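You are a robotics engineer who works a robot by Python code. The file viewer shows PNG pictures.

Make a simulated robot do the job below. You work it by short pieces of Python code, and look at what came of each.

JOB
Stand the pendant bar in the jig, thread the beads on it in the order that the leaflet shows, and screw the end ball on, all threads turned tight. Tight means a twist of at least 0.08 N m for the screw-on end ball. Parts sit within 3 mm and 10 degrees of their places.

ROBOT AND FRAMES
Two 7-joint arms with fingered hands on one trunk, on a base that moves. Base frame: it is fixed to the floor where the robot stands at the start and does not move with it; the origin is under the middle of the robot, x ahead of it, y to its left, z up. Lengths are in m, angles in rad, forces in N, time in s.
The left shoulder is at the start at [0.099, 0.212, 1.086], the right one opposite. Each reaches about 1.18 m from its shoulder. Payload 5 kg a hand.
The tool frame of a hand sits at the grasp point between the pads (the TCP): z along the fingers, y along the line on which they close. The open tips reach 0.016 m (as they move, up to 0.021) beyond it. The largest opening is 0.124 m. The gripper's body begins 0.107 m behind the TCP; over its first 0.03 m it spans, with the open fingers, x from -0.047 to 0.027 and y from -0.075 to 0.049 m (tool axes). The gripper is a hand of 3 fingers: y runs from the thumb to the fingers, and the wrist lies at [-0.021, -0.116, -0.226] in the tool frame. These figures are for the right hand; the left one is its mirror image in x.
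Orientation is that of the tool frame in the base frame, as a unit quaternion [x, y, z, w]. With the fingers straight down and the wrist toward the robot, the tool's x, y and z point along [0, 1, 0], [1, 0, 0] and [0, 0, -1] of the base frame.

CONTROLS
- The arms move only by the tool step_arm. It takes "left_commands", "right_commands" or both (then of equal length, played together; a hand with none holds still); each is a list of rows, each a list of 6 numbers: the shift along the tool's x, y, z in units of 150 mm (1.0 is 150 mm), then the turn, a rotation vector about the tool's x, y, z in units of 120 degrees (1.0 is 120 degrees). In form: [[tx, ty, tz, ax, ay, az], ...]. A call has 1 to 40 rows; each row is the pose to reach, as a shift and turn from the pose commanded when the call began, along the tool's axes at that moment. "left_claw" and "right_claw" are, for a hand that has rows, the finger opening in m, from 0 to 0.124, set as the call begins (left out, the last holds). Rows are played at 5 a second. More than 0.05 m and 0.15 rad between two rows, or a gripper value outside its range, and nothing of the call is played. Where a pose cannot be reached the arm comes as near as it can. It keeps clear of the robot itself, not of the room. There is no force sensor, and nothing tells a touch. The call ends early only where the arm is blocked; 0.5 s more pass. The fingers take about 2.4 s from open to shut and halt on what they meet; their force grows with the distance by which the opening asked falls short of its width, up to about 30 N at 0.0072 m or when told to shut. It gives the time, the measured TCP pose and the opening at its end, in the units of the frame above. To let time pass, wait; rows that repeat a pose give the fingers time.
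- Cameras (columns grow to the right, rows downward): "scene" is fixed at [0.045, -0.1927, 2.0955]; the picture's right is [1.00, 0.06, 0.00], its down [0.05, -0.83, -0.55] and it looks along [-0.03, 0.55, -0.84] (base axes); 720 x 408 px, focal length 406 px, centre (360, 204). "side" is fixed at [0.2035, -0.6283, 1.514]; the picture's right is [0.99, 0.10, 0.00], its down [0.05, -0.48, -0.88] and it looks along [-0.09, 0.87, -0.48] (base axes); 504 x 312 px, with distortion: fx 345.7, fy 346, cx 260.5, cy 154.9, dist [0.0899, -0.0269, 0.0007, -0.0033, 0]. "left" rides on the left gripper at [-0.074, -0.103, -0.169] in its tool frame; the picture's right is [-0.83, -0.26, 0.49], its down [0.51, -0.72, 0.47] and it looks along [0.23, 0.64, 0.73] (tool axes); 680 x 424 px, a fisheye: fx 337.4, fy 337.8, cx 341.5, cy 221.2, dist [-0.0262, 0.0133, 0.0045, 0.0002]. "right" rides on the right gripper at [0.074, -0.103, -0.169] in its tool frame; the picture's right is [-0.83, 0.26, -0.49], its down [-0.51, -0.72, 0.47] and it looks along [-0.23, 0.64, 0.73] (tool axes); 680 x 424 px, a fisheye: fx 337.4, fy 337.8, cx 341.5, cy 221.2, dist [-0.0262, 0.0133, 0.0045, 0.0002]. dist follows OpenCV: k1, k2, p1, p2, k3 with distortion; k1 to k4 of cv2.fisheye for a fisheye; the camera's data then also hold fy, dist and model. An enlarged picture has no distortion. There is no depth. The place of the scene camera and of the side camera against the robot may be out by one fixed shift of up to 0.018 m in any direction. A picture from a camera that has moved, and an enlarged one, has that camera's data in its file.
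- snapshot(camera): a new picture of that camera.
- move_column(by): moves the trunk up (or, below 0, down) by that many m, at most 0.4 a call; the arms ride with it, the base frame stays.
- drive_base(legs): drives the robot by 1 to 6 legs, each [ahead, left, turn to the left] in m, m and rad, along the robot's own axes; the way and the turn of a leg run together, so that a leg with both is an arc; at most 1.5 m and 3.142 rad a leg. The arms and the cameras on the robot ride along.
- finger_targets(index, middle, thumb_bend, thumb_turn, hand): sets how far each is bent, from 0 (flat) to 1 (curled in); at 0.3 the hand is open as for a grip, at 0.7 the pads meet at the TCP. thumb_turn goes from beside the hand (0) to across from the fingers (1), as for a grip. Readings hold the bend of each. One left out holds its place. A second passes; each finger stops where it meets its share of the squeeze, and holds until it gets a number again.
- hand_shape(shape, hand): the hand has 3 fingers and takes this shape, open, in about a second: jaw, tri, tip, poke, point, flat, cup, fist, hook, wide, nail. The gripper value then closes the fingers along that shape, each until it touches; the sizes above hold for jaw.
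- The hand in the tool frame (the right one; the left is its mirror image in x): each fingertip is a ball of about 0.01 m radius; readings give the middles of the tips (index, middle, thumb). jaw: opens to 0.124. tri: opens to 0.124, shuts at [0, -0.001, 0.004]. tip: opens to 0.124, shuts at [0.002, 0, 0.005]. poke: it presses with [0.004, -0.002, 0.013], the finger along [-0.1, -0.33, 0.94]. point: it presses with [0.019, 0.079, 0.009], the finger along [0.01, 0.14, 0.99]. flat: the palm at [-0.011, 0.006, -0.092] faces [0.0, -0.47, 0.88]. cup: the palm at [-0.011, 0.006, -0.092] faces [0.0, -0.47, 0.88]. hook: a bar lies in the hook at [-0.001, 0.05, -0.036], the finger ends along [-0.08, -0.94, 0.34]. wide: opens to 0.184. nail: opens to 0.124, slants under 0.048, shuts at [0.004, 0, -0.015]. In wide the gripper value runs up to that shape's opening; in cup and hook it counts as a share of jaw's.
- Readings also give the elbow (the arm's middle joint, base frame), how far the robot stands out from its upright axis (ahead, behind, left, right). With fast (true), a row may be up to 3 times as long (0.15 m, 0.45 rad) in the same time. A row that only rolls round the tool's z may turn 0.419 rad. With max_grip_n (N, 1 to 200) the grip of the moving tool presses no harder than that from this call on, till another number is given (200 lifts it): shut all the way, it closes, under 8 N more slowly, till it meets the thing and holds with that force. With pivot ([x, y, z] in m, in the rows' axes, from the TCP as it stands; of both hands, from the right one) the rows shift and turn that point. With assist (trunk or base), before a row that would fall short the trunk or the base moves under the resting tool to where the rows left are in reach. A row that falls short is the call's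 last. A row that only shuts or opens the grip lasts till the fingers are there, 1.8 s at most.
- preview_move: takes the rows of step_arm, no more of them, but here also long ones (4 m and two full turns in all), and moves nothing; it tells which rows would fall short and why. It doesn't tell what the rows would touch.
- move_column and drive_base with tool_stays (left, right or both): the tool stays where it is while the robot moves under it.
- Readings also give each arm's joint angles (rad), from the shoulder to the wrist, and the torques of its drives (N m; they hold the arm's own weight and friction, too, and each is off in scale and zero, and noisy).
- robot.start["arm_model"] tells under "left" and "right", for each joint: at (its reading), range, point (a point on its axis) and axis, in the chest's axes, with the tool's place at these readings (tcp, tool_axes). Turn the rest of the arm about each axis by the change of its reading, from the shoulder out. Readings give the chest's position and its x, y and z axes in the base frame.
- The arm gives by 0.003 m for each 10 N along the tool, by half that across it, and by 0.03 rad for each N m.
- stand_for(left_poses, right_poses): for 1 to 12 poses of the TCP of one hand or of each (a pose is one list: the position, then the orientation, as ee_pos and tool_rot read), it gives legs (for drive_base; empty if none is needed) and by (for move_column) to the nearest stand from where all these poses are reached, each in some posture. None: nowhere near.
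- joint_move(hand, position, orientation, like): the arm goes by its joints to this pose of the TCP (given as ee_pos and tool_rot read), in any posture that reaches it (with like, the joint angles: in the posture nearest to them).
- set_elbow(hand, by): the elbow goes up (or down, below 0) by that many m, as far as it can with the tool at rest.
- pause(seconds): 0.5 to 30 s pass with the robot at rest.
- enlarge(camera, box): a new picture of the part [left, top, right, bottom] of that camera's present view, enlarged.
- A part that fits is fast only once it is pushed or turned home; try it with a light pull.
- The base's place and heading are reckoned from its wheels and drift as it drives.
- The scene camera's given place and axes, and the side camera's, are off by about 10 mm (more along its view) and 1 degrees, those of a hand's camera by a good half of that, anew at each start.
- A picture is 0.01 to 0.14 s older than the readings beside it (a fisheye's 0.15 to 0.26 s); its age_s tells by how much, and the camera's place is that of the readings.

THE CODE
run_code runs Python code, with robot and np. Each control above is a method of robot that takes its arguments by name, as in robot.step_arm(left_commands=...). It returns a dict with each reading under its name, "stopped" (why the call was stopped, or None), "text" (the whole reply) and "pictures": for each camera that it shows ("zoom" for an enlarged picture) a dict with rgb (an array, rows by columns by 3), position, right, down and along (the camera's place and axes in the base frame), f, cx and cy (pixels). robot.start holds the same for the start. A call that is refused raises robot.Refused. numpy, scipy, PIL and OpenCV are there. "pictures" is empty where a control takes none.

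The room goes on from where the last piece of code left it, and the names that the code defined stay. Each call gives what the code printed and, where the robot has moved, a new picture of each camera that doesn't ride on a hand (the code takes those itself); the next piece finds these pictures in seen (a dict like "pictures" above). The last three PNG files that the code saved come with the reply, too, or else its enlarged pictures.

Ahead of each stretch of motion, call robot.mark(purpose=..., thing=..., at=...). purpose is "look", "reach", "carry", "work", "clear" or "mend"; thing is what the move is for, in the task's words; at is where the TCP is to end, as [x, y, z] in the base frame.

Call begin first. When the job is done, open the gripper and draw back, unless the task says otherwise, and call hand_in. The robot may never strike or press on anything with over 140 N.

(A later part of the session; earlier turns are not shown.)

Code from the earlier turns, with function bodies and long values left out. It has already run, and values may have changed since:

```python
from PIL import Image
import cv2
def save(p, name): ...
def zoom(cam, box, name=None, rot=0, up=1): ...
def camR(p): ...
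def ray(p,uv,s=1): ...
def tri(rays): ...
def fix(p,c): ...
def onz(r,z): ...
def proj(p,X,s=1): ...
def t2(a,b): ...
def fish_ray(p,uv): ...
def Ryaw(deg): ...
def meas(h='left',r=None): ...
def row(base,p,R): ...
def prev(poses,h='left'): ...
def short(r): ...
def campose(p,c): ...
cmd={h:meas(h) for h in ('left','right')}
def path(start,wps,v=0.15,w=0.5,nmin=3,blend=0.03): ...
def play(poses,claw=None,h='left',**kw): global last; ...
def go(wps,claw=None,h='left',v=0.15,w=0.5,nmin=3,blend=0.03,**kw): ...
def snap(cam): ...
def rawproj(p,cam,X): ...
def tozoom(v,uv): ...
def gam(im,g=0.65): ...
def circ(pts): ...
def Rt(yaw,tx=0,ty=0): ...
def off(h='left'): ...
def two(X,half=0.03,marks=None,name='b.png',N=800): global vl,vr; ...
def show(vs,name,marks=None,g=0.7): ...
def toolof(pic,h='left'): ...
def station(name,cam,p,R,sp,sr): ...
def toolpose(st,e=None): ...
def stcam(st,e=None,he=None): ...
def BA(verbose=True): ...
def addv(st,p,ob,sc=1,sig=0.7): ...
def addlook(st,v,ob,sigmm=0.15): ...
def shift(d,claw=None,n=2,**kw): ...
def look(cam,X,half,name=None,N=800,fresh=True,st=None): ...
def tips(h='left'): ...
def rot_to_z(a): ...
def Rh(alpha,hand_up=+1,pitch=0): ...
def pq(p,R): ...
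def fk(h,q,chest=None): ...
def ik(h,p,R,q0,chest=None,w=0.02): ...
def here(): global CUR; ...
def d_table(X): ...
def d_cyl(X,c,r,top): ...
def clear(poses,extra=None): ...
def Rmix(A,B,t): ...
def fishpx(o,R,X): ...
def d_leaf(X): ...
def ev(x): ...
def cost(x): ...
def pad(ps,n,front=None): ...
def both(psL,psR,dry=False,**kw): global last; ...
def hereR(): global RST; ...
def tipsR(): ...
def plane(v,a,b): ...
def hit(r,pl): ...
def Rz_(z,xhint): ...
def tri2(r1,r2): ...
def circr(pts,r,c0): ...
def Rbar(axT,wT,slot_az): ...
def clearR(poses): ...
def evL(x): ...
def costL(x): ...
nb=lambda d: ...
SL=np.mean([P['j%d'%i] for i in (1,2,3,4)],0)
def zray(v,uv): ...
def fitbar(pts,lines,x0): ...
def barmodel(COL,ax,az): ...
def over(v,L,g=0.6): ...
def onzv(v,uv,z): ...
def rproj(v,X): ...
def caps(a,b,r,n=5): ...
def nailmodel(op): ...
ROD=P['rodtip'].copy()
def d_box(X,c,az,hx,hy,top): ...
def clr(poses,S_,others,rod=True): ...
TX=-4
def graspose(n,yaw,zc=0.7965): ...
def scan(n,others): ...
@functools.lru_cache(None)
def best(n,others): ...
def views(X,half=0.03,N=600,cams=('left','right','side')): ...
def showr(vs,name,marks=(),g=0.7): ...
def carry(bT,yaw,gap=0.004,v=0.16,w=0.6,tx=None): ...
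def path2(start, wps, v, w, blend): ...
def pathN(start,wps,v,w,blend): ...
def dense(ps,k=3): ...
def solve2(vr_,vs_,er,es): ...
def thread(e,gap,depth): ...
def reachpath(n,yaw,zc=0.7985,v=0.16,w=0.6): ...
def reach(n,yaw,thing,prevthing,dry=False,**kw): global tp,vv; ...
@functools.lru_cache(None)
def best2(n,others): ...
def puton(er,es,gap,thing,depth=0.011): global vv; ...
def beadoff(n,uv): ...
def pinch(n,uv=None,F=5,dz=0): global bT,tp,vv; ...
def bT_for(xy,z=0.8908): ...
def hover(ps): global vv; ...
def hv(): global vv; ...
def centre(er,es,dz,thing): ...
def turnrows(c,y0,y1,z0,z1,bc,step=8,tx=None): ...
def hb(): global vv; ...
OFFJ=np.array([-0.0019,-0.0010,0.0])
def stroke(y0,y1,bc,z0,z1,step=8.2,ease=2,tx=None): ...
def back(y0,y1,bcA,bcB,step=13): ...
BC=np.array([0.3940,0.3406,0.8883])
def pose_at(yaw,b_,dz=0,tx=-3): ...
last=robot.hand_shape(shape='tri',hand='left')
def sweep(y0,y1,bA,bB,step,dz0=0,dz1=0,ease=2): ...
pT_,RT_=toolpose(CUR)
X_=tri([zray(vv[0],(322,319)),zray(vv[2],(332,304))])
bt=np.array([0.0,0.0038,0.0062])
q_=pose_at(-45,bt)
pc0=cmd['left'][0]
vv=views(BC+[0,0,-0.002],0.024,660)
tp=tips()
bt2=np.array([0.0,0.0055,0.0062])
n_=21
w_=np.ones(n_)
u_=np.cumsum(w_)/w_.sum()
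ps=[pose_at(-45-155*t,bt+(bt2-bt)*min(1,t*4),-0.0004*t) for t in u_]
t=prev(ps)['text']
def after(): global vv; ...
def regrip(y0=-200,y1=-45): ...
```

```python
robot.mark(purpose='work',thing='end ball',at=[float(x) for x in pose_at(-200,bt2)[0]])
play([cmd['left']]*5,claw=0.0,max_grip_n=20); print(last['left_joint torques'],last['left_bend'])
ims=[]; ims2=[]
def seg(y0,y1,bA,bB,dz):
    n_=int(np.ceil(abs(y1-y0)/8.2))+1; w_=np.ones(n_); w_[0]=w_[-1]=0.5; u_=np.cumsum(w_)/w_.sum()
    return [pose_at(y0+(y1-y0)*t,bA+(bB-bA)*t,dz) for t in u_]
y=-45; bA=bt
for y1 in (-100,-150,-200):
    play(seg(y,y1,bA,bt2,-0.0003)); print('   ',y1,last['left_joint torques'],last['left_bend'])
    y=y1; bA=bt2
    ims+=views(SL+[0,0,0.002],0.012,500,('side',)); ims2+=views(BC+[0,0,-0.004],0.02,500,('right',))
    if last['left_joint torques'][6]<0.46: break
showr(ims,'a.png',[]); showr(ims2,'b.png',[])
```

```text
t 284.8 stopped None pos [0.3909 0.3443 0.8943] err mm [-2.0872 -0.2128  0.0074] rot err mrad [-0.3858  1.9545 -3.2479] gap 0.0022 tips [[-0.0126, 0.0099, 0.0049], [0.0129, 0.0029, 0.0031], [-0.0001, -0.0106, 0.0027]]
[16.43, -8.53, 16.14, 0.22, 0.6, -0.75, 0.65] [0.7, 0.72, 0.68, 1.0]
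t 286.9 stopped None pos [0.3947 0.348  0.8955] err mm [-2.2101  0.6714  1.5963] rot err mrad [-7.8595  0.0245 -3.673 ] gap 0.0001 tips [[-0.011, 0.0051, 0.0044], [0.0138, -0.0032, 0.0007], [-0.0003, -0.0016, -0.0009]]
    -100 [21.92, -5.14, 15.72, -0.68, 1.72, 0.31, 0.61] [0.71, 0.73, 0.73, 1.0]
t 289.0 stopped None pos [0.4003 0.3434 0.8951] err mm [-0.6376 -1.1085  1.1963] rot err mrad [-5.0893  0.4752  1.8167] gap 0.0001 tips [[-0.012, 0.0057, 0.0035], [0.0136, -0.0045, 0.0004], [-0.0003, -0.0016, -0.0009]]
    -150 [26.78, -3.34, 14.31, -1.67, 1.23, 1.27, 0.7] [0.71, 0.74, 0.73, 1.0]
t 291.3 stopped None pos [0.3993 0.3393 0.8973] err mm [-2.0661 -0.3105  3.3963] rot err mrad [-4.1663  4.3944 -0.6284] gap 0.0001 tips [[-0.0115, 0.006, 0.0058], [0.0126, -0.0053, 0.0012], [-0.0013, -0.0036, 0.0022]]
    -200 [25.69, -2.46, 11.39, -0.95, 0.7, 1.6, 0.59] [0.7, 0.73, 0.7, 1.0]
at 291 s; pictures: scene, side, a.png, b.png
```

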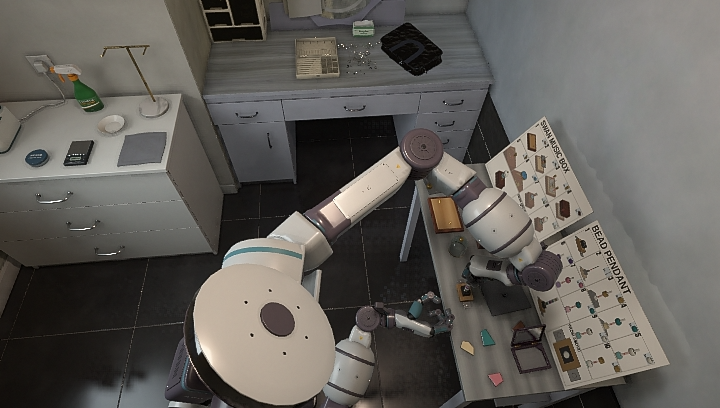

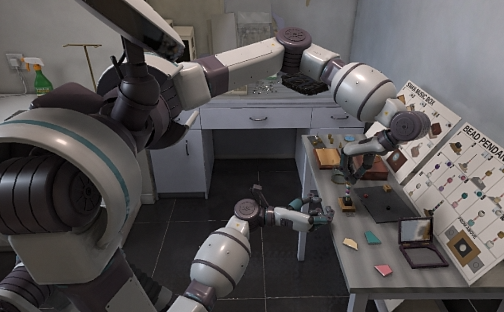

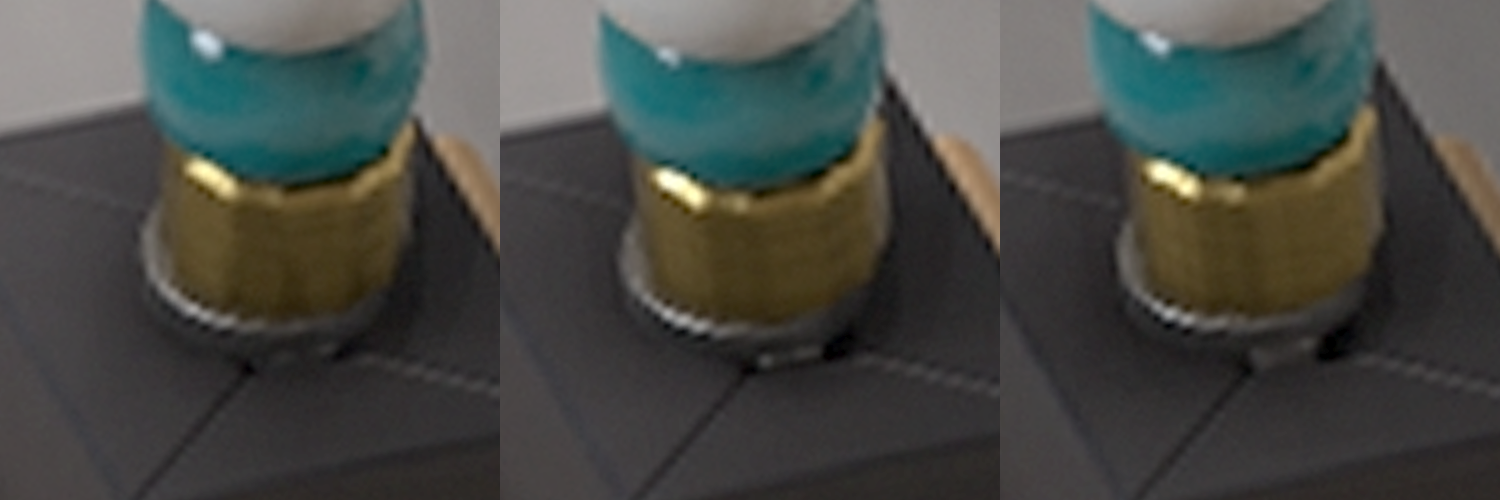

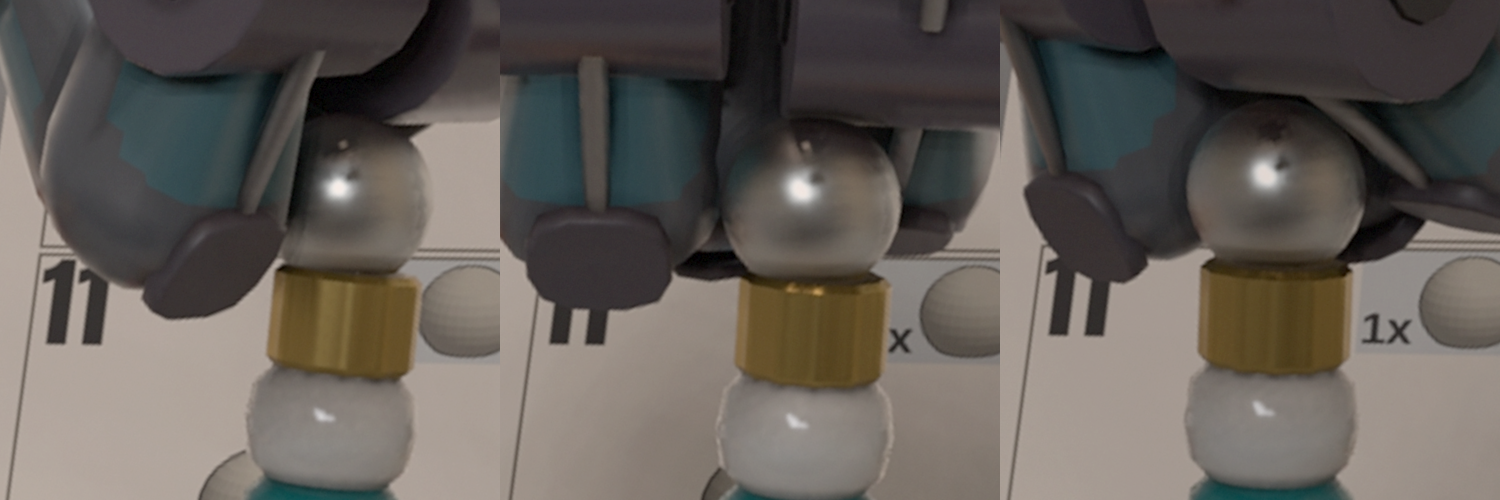

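```python
here(); tp=tips()
vv=views(BC+[0,0,0.002],0.035,660); showr(vv,'a.png',tp+[BC])
showr(views(ROD+[0,0,-0.035],0.06,700,('right','side')),'b.png',[ROD])
print(tp)
```

```text
L84 tool at [0.399  0.3388 0.8953] read-cmd [-2.6786 -1.0289  2.575 ]
[array([0.397 , 0.3518, 0.8898]), array([0.3996, 0.3252, 0.8939]), array([0.4027, 0.3389, 0.8929])]
at 291 s; pictures: a.png, b.png
```

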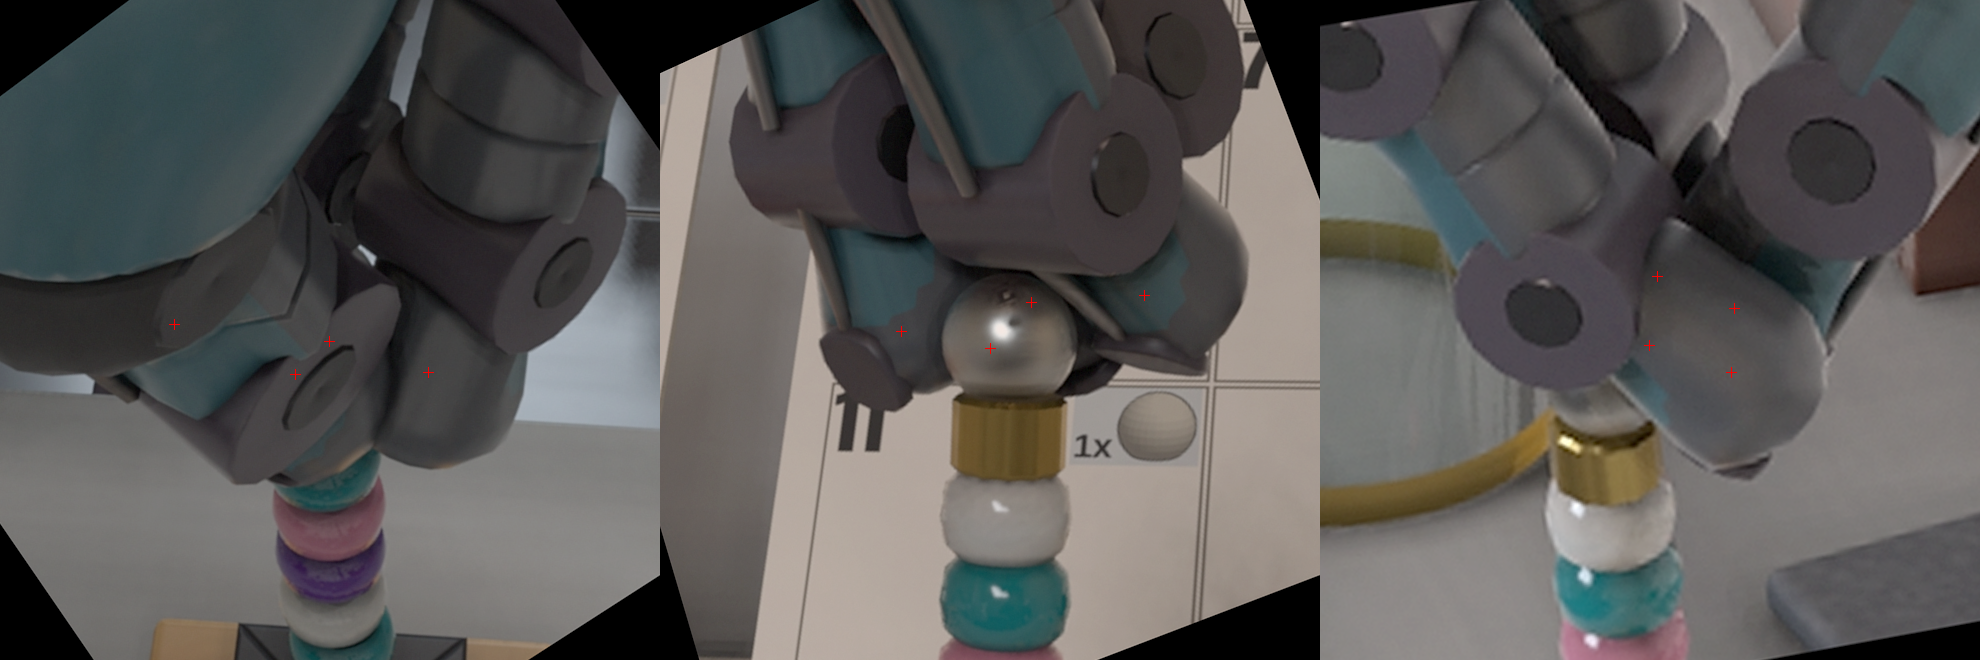

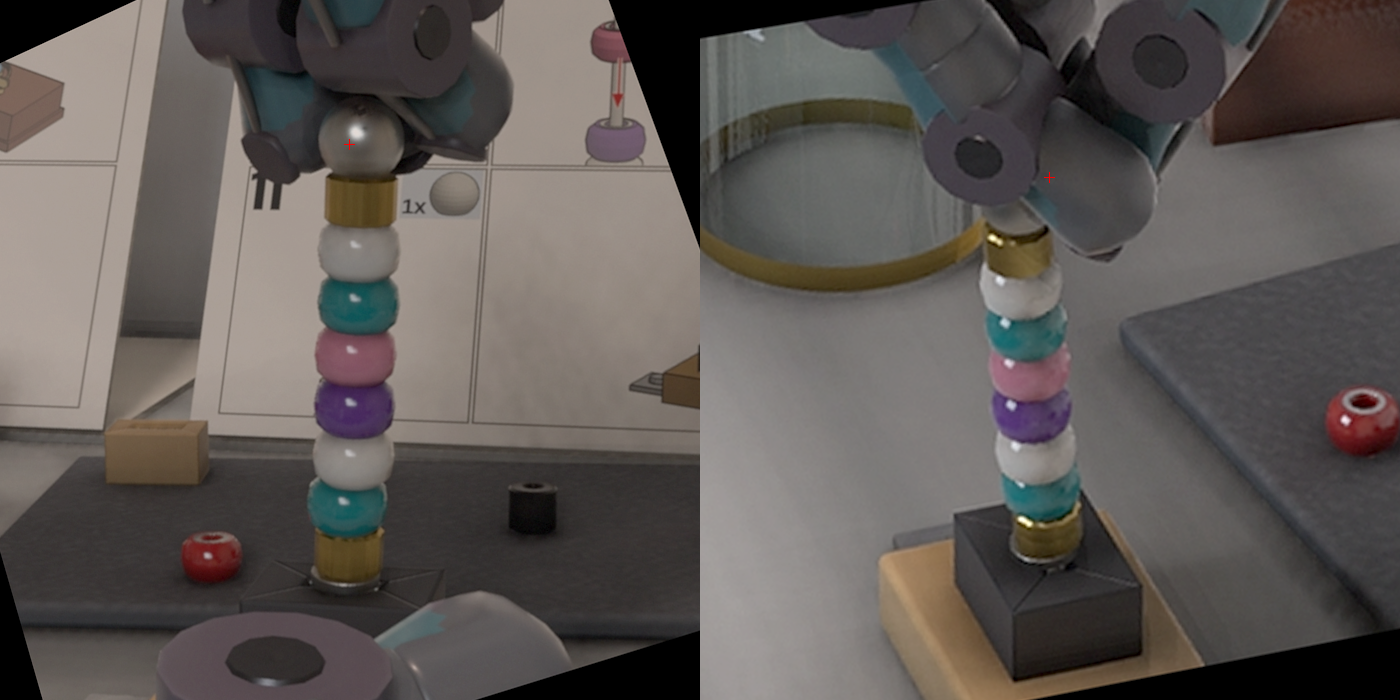

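```python
pc0,Rc0=cmd['left']
d_=np.array([0.006,0.004,0])
ps=[(pc0+d_*a_+[0,0,z],Rc0) for a_,z in [(0.2,0.002),(0.5,0.005),(0.8,0.009),(1,0.015),(1,0.021),(1,0.024),(1,0.024),(1,0.024)]]
robot.mark(purpose='mend',thing='end ball',at=[float(x) for x in ps[-1][0]])
play(ps); print(last['left_joint torques'])
showr(views(ROD+[0,0,-0.003],0.012,660,('right','side'))+views(SL+[0,0,0.002],0.014,660,('side',)),'a.png',[])
showr(views(ROD+[0,0,-0.035],0.06,700,('right','side')),'b.png',[ROD])
```

```text
t 293.4 stopped None pos [0.4052 0.3422 0.9181] err mm [-2.1661 -1.4105  0.1963] rot err mrad [-1.309   3.8914  2.0839] gap 0.0001 tips [[-0.0115, 0.006, 0.0058], [0.0128, -0.0015, 0.0018], [-0.0015, -0.0008, 0.0007]]
[28.32, -3.45, 14.46, -2.53, 0.5, 1.49, 0.61]
at 296 s; pictures: scene, side, a.png, b.png
```

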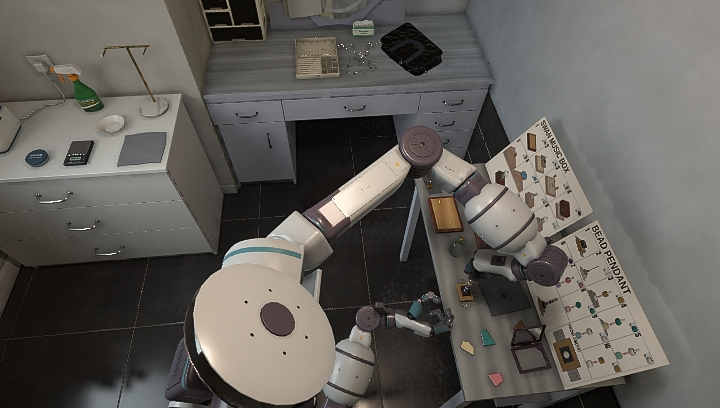

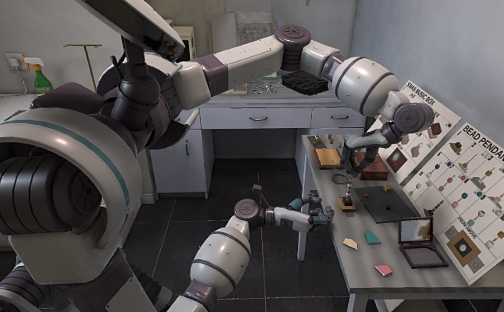

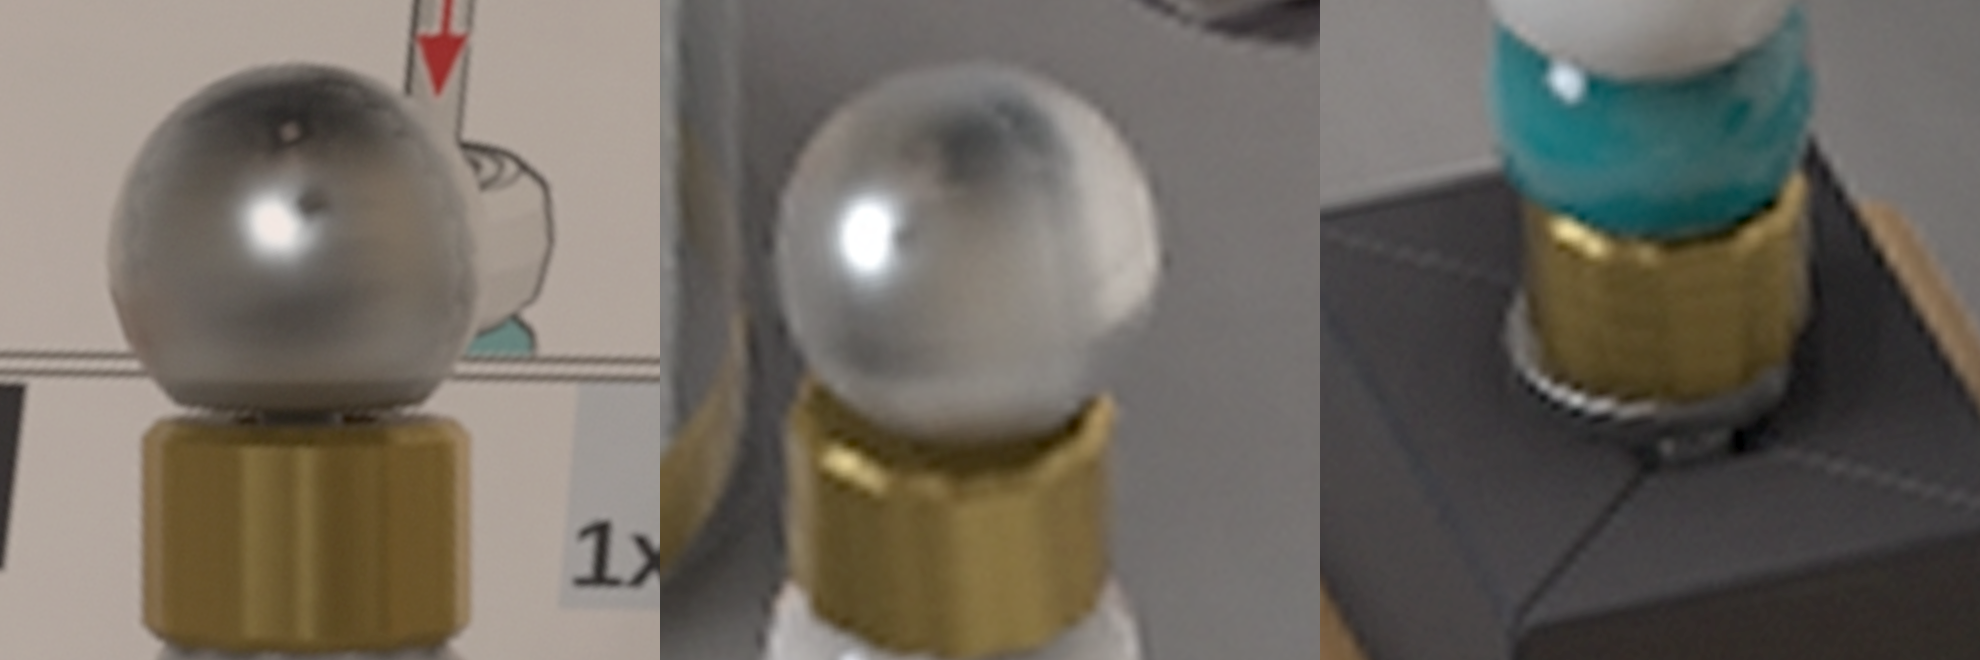

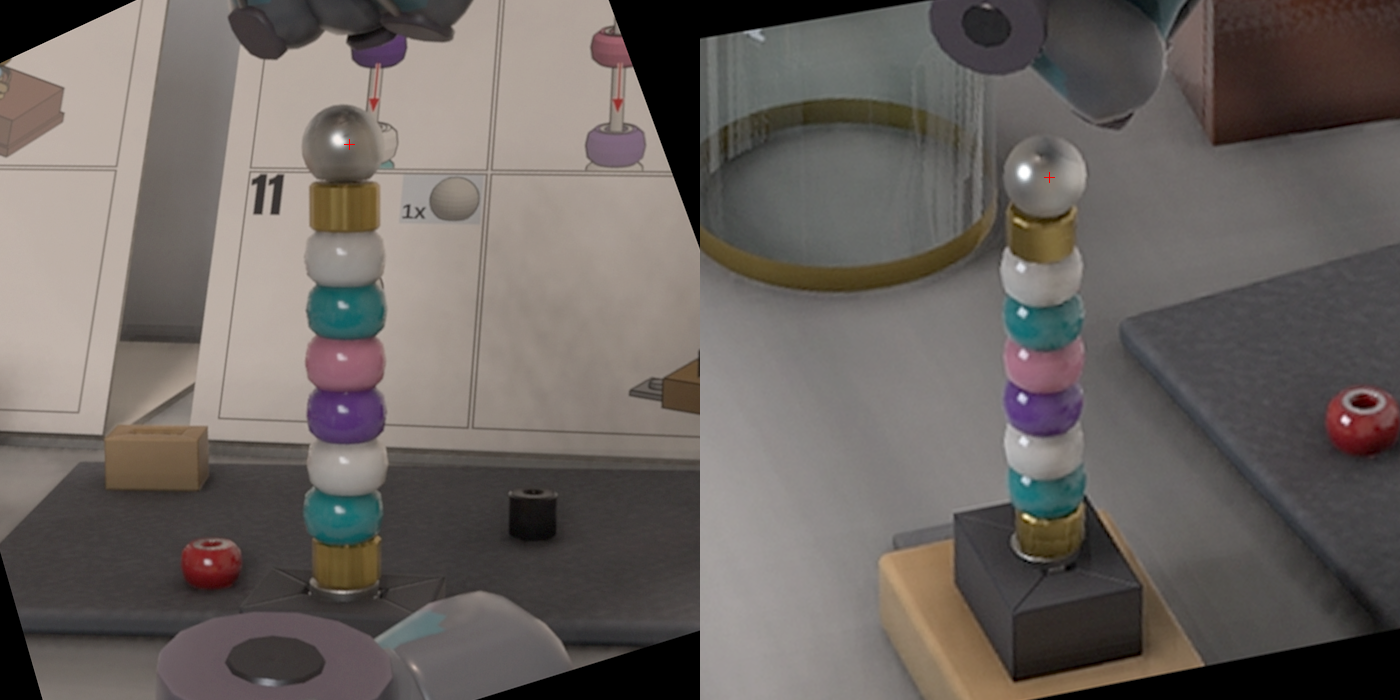

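```python
BC=np.array([0.3936,0.3404,0.8882])
bn=np.array([-0.0048,-0.0030,-0.0120])   # ball 3 mm under the pads' middles before the squeeze
bnow=cmd['left'][1].T@(BC-OFFJ-cmd['left'][0]); print(bnow*1000)
n_=15; w_=np.ones(n_); w_[0]=w_[-1]=1/3; w_[1]=w_[-2]=2/3; u_=np.cumsum(w_)/w_.sum()
ps=[]
for t in u_:
    s_=np.clip((t-0.45)/0.55,0,1); s_=s_*s_*(3-2*s_); tx_=min(1,t*2)
    b_=np.r_[bnow[:2]+(bn[:2]-bnow[:2])*tx_,bnow[2]+(bn[2]-bnow[2])*s_]
    ps.append(pose_at(-200+155*t,b_,0,tx=-3-t))
t=prev(ps)['text']; print(len(ps),t.split('\n')[0])
if 'every row' in t:
    robot.mark(purpose='mend',thing='end ball',at=[float(x) for x in ps[-1][0]])
    last=robot.hand_shape(shape='nail',hand='left'); print(last['left_fingertips'])
    play(ps+[ps[-1]]*2,claw=0.028,fast=True,max_grip_n=22); print(last['left_joint torques'])
    here()
    vv=views(BC+[0,0,-0.002],0.024,660); tp=tips(); showr(vv,'a.png',[BC,tp[0],tp[2]])
```

```text
[ 6.1356  8.8257 30.207 ]
15 every row is in reach
[[-0.0017, 0.0677, 0.0039], [0.0126, -0.0054, -0.0558], [0.0008, -0.069, 0.0026]]
t 302.7 stopped None pos [0.3991 0.3409 0.8751] err mm [-2.5022 -1.1861 -1.3385] rot err mrad [ 1.4589  3.2756 -7.7118] gap 0.027 tips [[-0.0044, 0.0241, -0.0136], [0.0137, -0.0036, -0.0557], [-0.0026, -0.0252, -0.017]]
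[18.27, -10.66, 19.08, -0.31, 0.56, -1.4, 0.56]
L85 tool at [0.3992 0.3412 0.8759] read-cmd [-2.7669 -1.271  -1.3745]
at 303 s; pictures: scene, side, a.png
```

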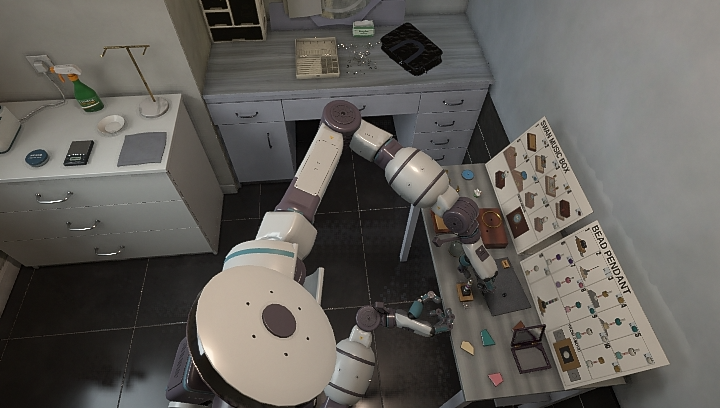

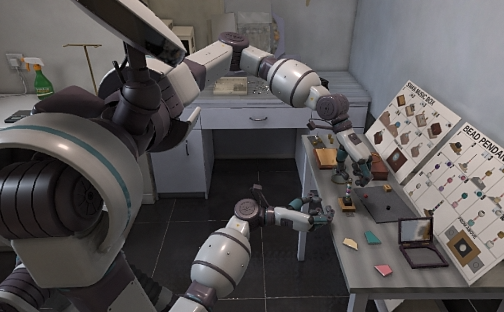

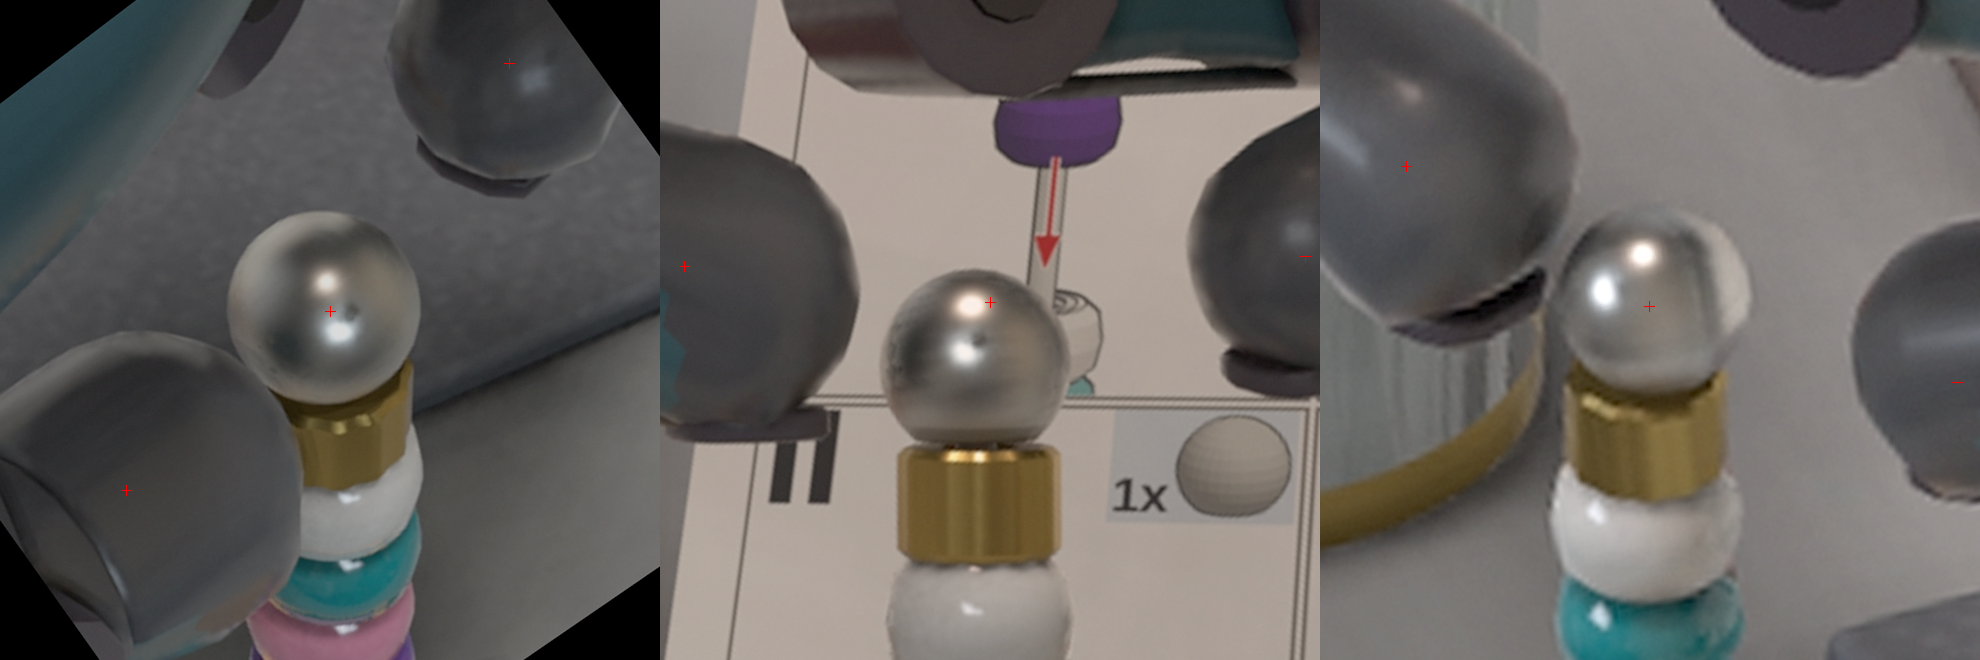

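```python
last=robot.pause(seconds=0.6); print((meas()[0]-cmd['left'][0])*1000,last['left_joint torques'])
here()
vv=views(BC+[0,0,-0.002],0.024,660); tp=tips(); showr(vv,'a.png',[BC,tp[0],tp[2]])
```

```text
[-2.1022 -0.9861 -0.4385] [16.41, -9.91, 16.06, -0.37, 0.68, -0.78, 0.6]
L86 tool at [0.3994 0.3416 0.8768] read-cmd [-2.4777 -0.4975  0.3582]
at 303 s; pictures: scene, side, a.png
```

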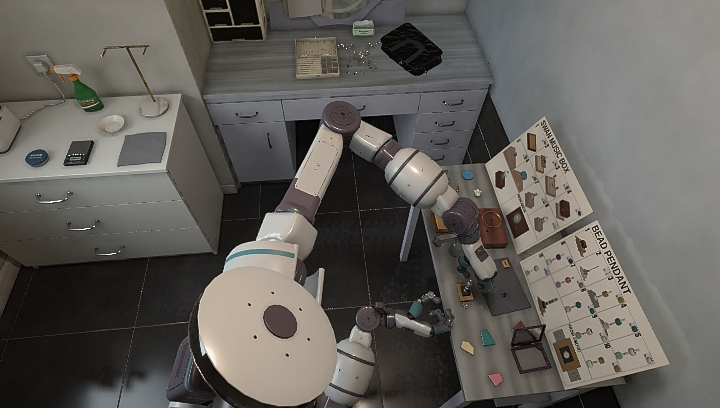

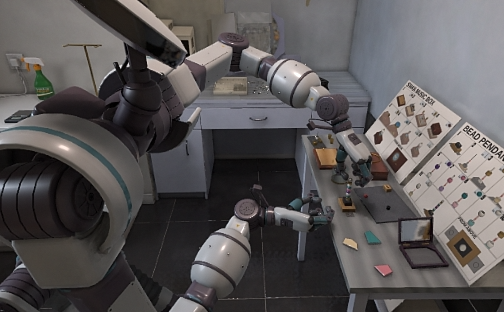

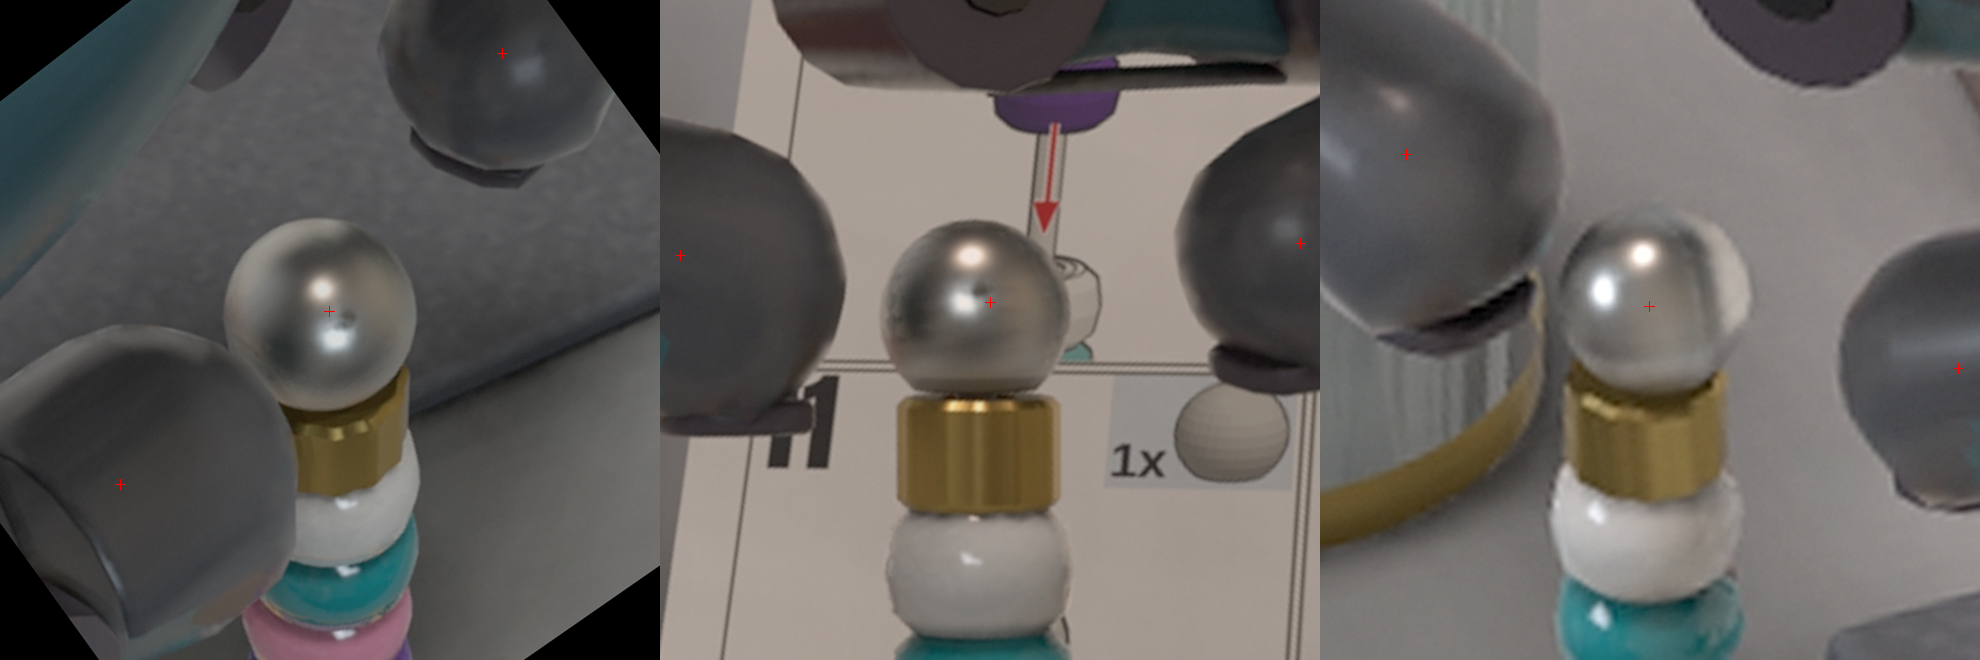

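```python
pc0,Rc0=cmd['left']
ps=[(pc0+[0,0,z],Rc0) for z in (-0.001,-0.001,-0.0012,-0.0018,-0.0025,-0.0025,-0.0025,-0.0025)]
robot.mark(purpose='work',thing='end ball',at=[float(x) for x in ps[-1][0]])
play(ps,claw=0.0,max_grip_n=22); print(last['left_joint torques'],last['left_bend'])
here()
vv=views(BC+[0,0,-0.003],0.020,660); tp=tips(); showr(vv,'a.png',[tp[0],tp[2]])
showr(views(SL+[0,0,0.002],0.014,500,('right','side')),'b.png',[])
```

```text
t 305.3 stopped None pos [0.3999 0.34   0.8756] err mm [-1.7022 -2.0861  1.6615] rot err mrad [-2.2336  1.746  -7.7647] gap 0.0031 tips [[-0.0068, 0.0082, -0.0166], [0.0122, -0.0048, -0.0665], [-0.0022, -0.0119, -0.0178]]
[15.25, -7.99, 12.84, 0.3, 0.36, -0.16, 0.4] [0.76, 0.98, 0.5, 1.0]
L87 tool at [0.3993 0.341  0.8752] read-cmd [-2.6982 -1.6717  2.1735]
at 305 s; pictures: scene, side, a.png, b.png
```

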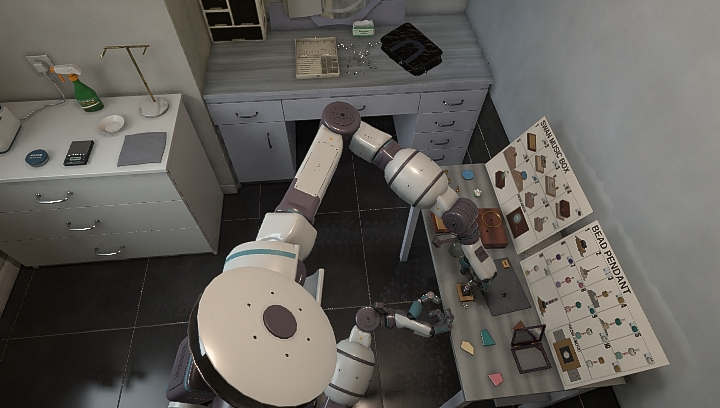

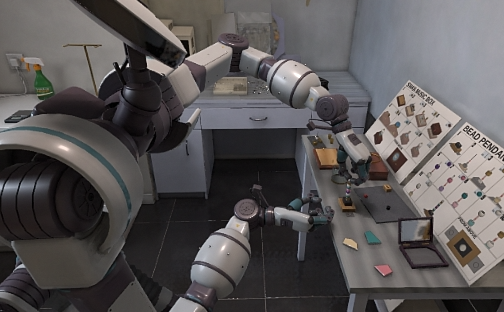

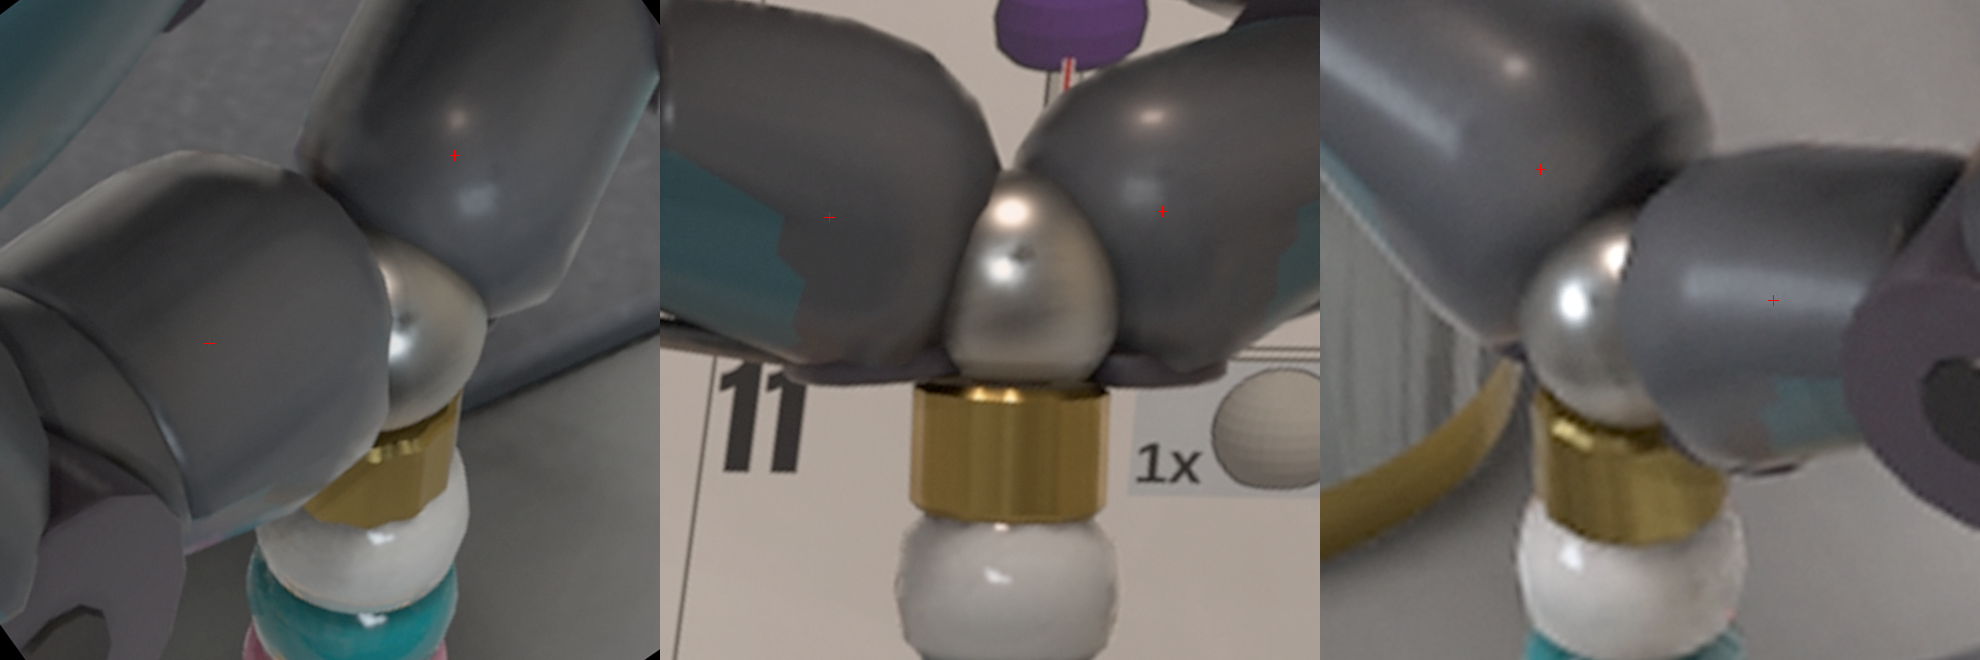

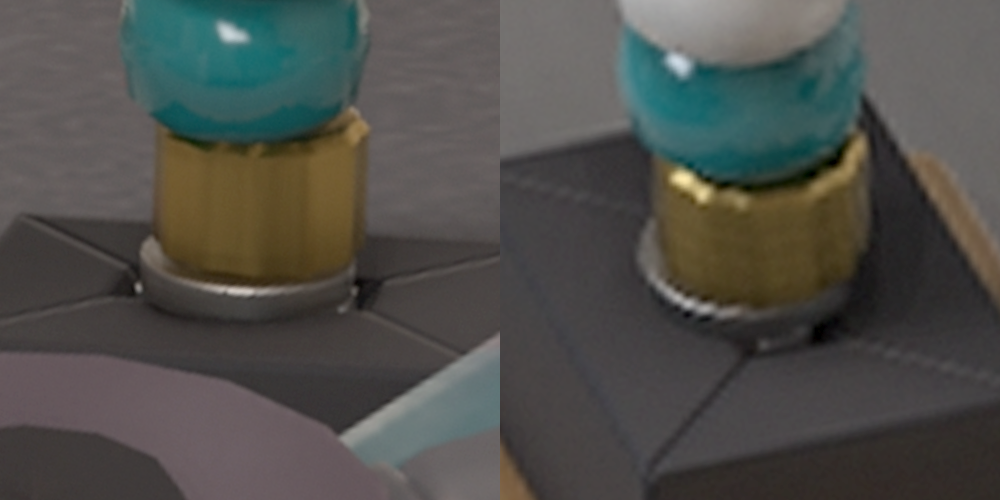

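```python
pT_,RT_=toolpose(CUR); X_=tri([zray(vv[0],(371,314)),zray(vv[2],(316,308))]); b_meas=RT_.T@(X_-pT_); print('ball',X_,b_meas*1000)
pc0,Rc0=cmd['left']
bq=np.array([b_meas[0],b_meas[1],-0.012]); C0=pc0+Rc0@bq
C1=C0+np.r_[(np.array([0.3941,0.3411])-X_[:2]),0]; print((C1-C0)*1000)
def pq(yaw,C): Rr=Rt(yaw,TX); return (C-Rr@bq,Rr)
def handzoom():
    return robot.enlarge(camera='left',box=[BX[0],BX[1],BX[2],BX[3]])['pictures']['zoom']['rgb']
p_=snap('left'); o,R=stcam(CUR); q_=(X_-o)@R; r_=np.hypot(q_[0],q_[1]); th=np.arctan2(r_,q_[2]); uv=np.array([p_['f']*th*q_[0]/r_+p_['cx'],p_['f']*th*q_[1]/r_+p_['cy']])
BX=[int(uv[0]-40),int(uv[1]-40),int(uv[0]+40),int(uv[1]+40)]
HZ=[handzoom()]; TB=views(SL+[0,0,0.002],0.012,400,('side',)); RV=views(BC+[0,0,-0.004],0.018,400,('right',))
LOG=[(-45,last['left_joint torques'],last['left_fingertips'])]
ycur=-45
def step_turn(dy=-20,C=None,Cprev=None):
    global ycur
    C=C1 if C is None else C; Cp=C if Cprev is None else Cprev
    ps=[pq(ycur+dy*t,Cp+(C-Cp)*t) for t in (0.3,0.7,1.0,1.0)]
    play(ps); ycur+=dy
    LOG.append((ycur,last['left_joint torques'],last['left_fingertips'])); print('  ',LOG[-1][:2])
    HZ.append(handzoom()); TB.extend(views(SL+[0,0,0.002],0.012,400,('side',))); RV.extend(views(BC+[0,0,-0.004],0.018,400,('right',)))
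def sheet(k=4):
    a1=np.hstack([cv2.resize(gam(h,0.6),(400,400)) for h in HZ[-k:]]); a2=np.hstack([gam(v['rgb'],0.55) for v in TB[-k:]]); a3=np.hstack([gam(v['rgb'],0.6) for v in RV[-k:]])
    Image.fromarray(np.vstack([a1,a3,a2])).save('a.png')
robot.mark(purpose='work',thing='end ball',at=[float(x) for x in pq(-85,C1)[0]])
step_turn(-20,C1,C0); step_turn(-20); sheet(3)
```

```text
ball [0.3922 0.3383 0.8881] [ -6.953   -2.1761 -13.0532]
[1.9478 2.7684 0.    ]
t 306.3 stopped None pos [0.403  0.3417 0.8767] err mm [-1.0793 -0.5772  2.7615] rot err mrad [-2.457   2.6133 -0.8495] gap 0.0029 tips [[-0.0068, 0.0082, -0.0166], [0.0123, -0.0033, -0.0712], [-0.003, -0.0136, -0.0177]]
   (-65, [15.61, -5.81, 13.02, -0.15, 0.27, -0.04, 0.48])
t 307.2 stopped None pos [0.4019 0.3383 0.8763] err mm [-1.7953 -1.3744  2.3615] rot err mrad [-4.4212  2.7426 -3.2564] gap 0.0028 tips [[-0.0068, 0.0082, -0.0166], [0.0123, -0.0033, -0.0712], [-0.003, -0.0136, -0.0177]]
   (-85, [17.75, -4.05, 13.45, -0.34, 0.91, 0.06, 0.49])
at 307 s; pictures: scene, side, a.png
```

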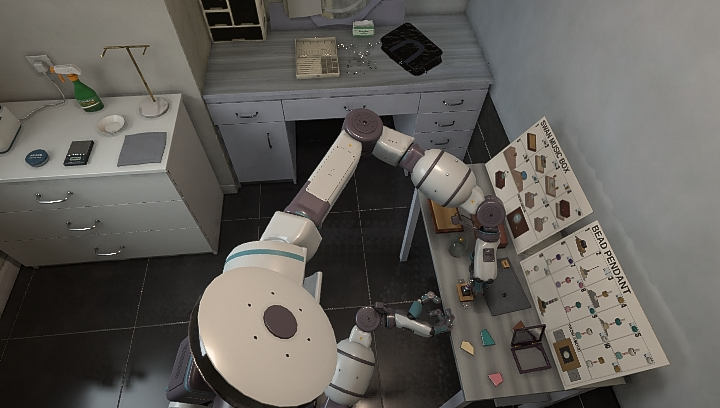

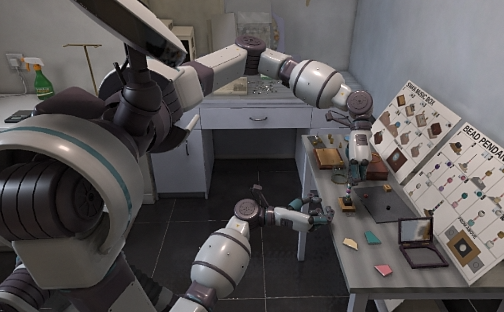

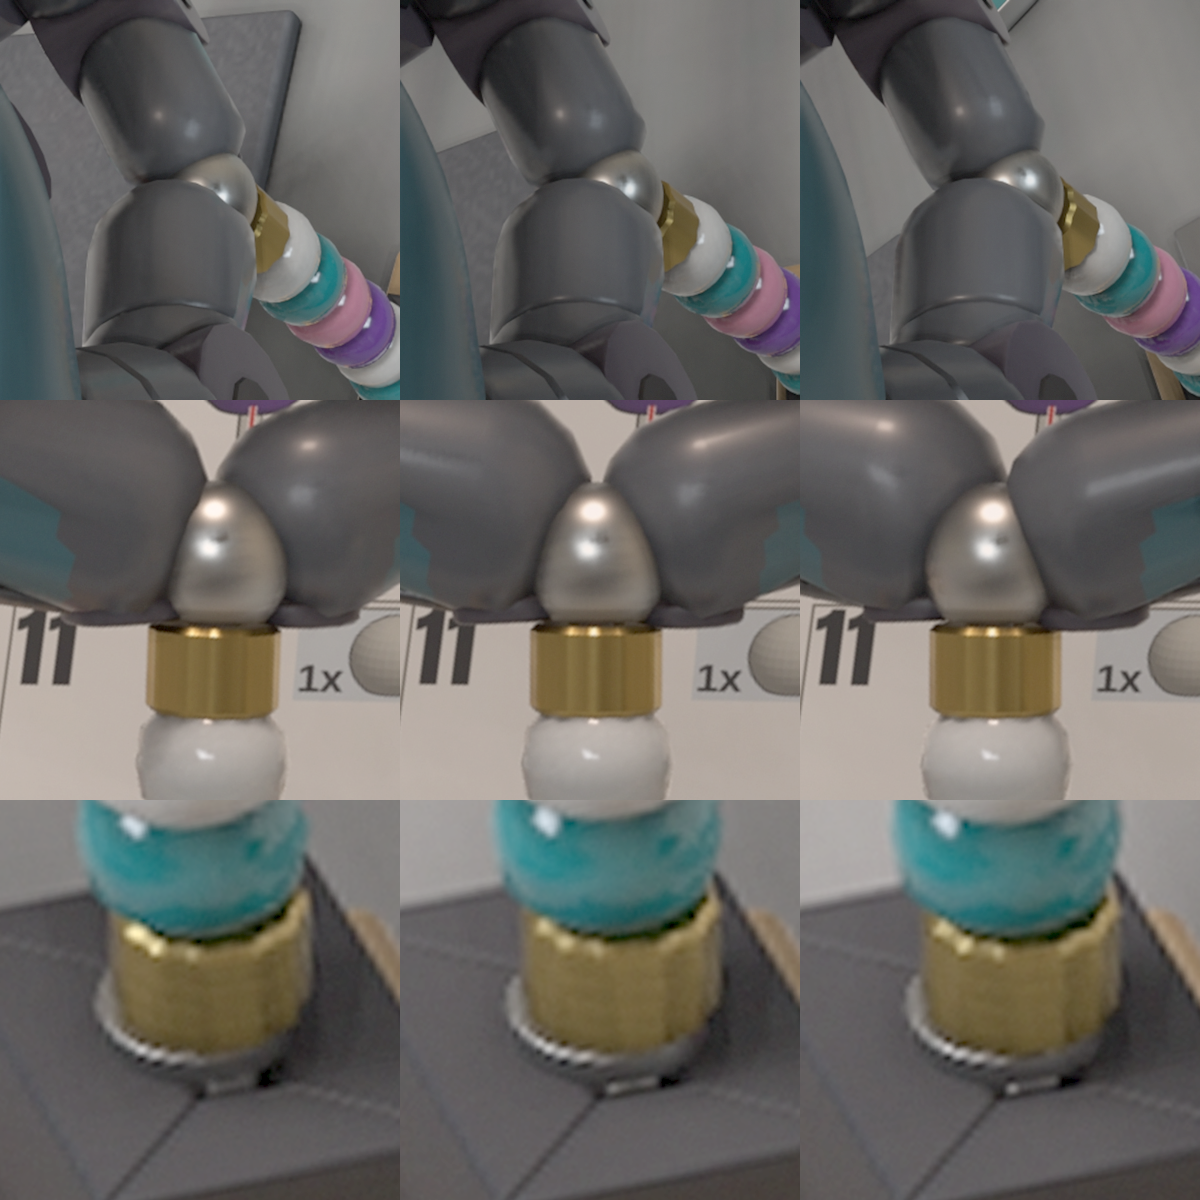

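```python
robot.mark(purpose='work',thing='end ball',at=[float(x) for x in pq(-135,C1)[0]])
def step_turn(dy=-20,C=None,Cprev=None):
    global ycur
    C=C1 if C is None else C; Cp=C if Cprev is None else Cprev
    n_=int(np.ceil(abs(dy)/8.2))+1; w_=np.ones(n_); w_[0]=w_[-1]=0.5; u_=list(np.cumsum(w_)/w_.sum())+[1.0]
    play([pq(ycur+dy*t,Cp+(C-Cp)*t) for t in u_]); ycur+=dy
    LOG.append((ycur,last['left_joint torques'],last['left_fingertips'])); print('  ',LOG[-1][:2])
    HZ.append(handzoom()); TB.extend(views(SL+[0,0,0.002],0.012,400,('side',))); RV.extend(views(BC+[0,0,-0.004],0.018,400,('right',)))
step_turn(-40); sheet(3)
```

```text
t 308.7 stopped None pos [0.3995 0.3344 0.8768] err mm [-0.9769 -1.2128  2.8615] rot err mrad [-7.2874  1.3733  3.531 ] gap 0.0025 tips [[-0.0068, 0.0082, -0.0166], [0.0123, -0.0033, -0.0712], [-0.003, -0.0136, -0.0177]]
   (-125, [22.48, -3.09, 13.77, -1.28, 0.8, 0.52, 0.37])
at 309 s; pictures: scene, side, a.png
```

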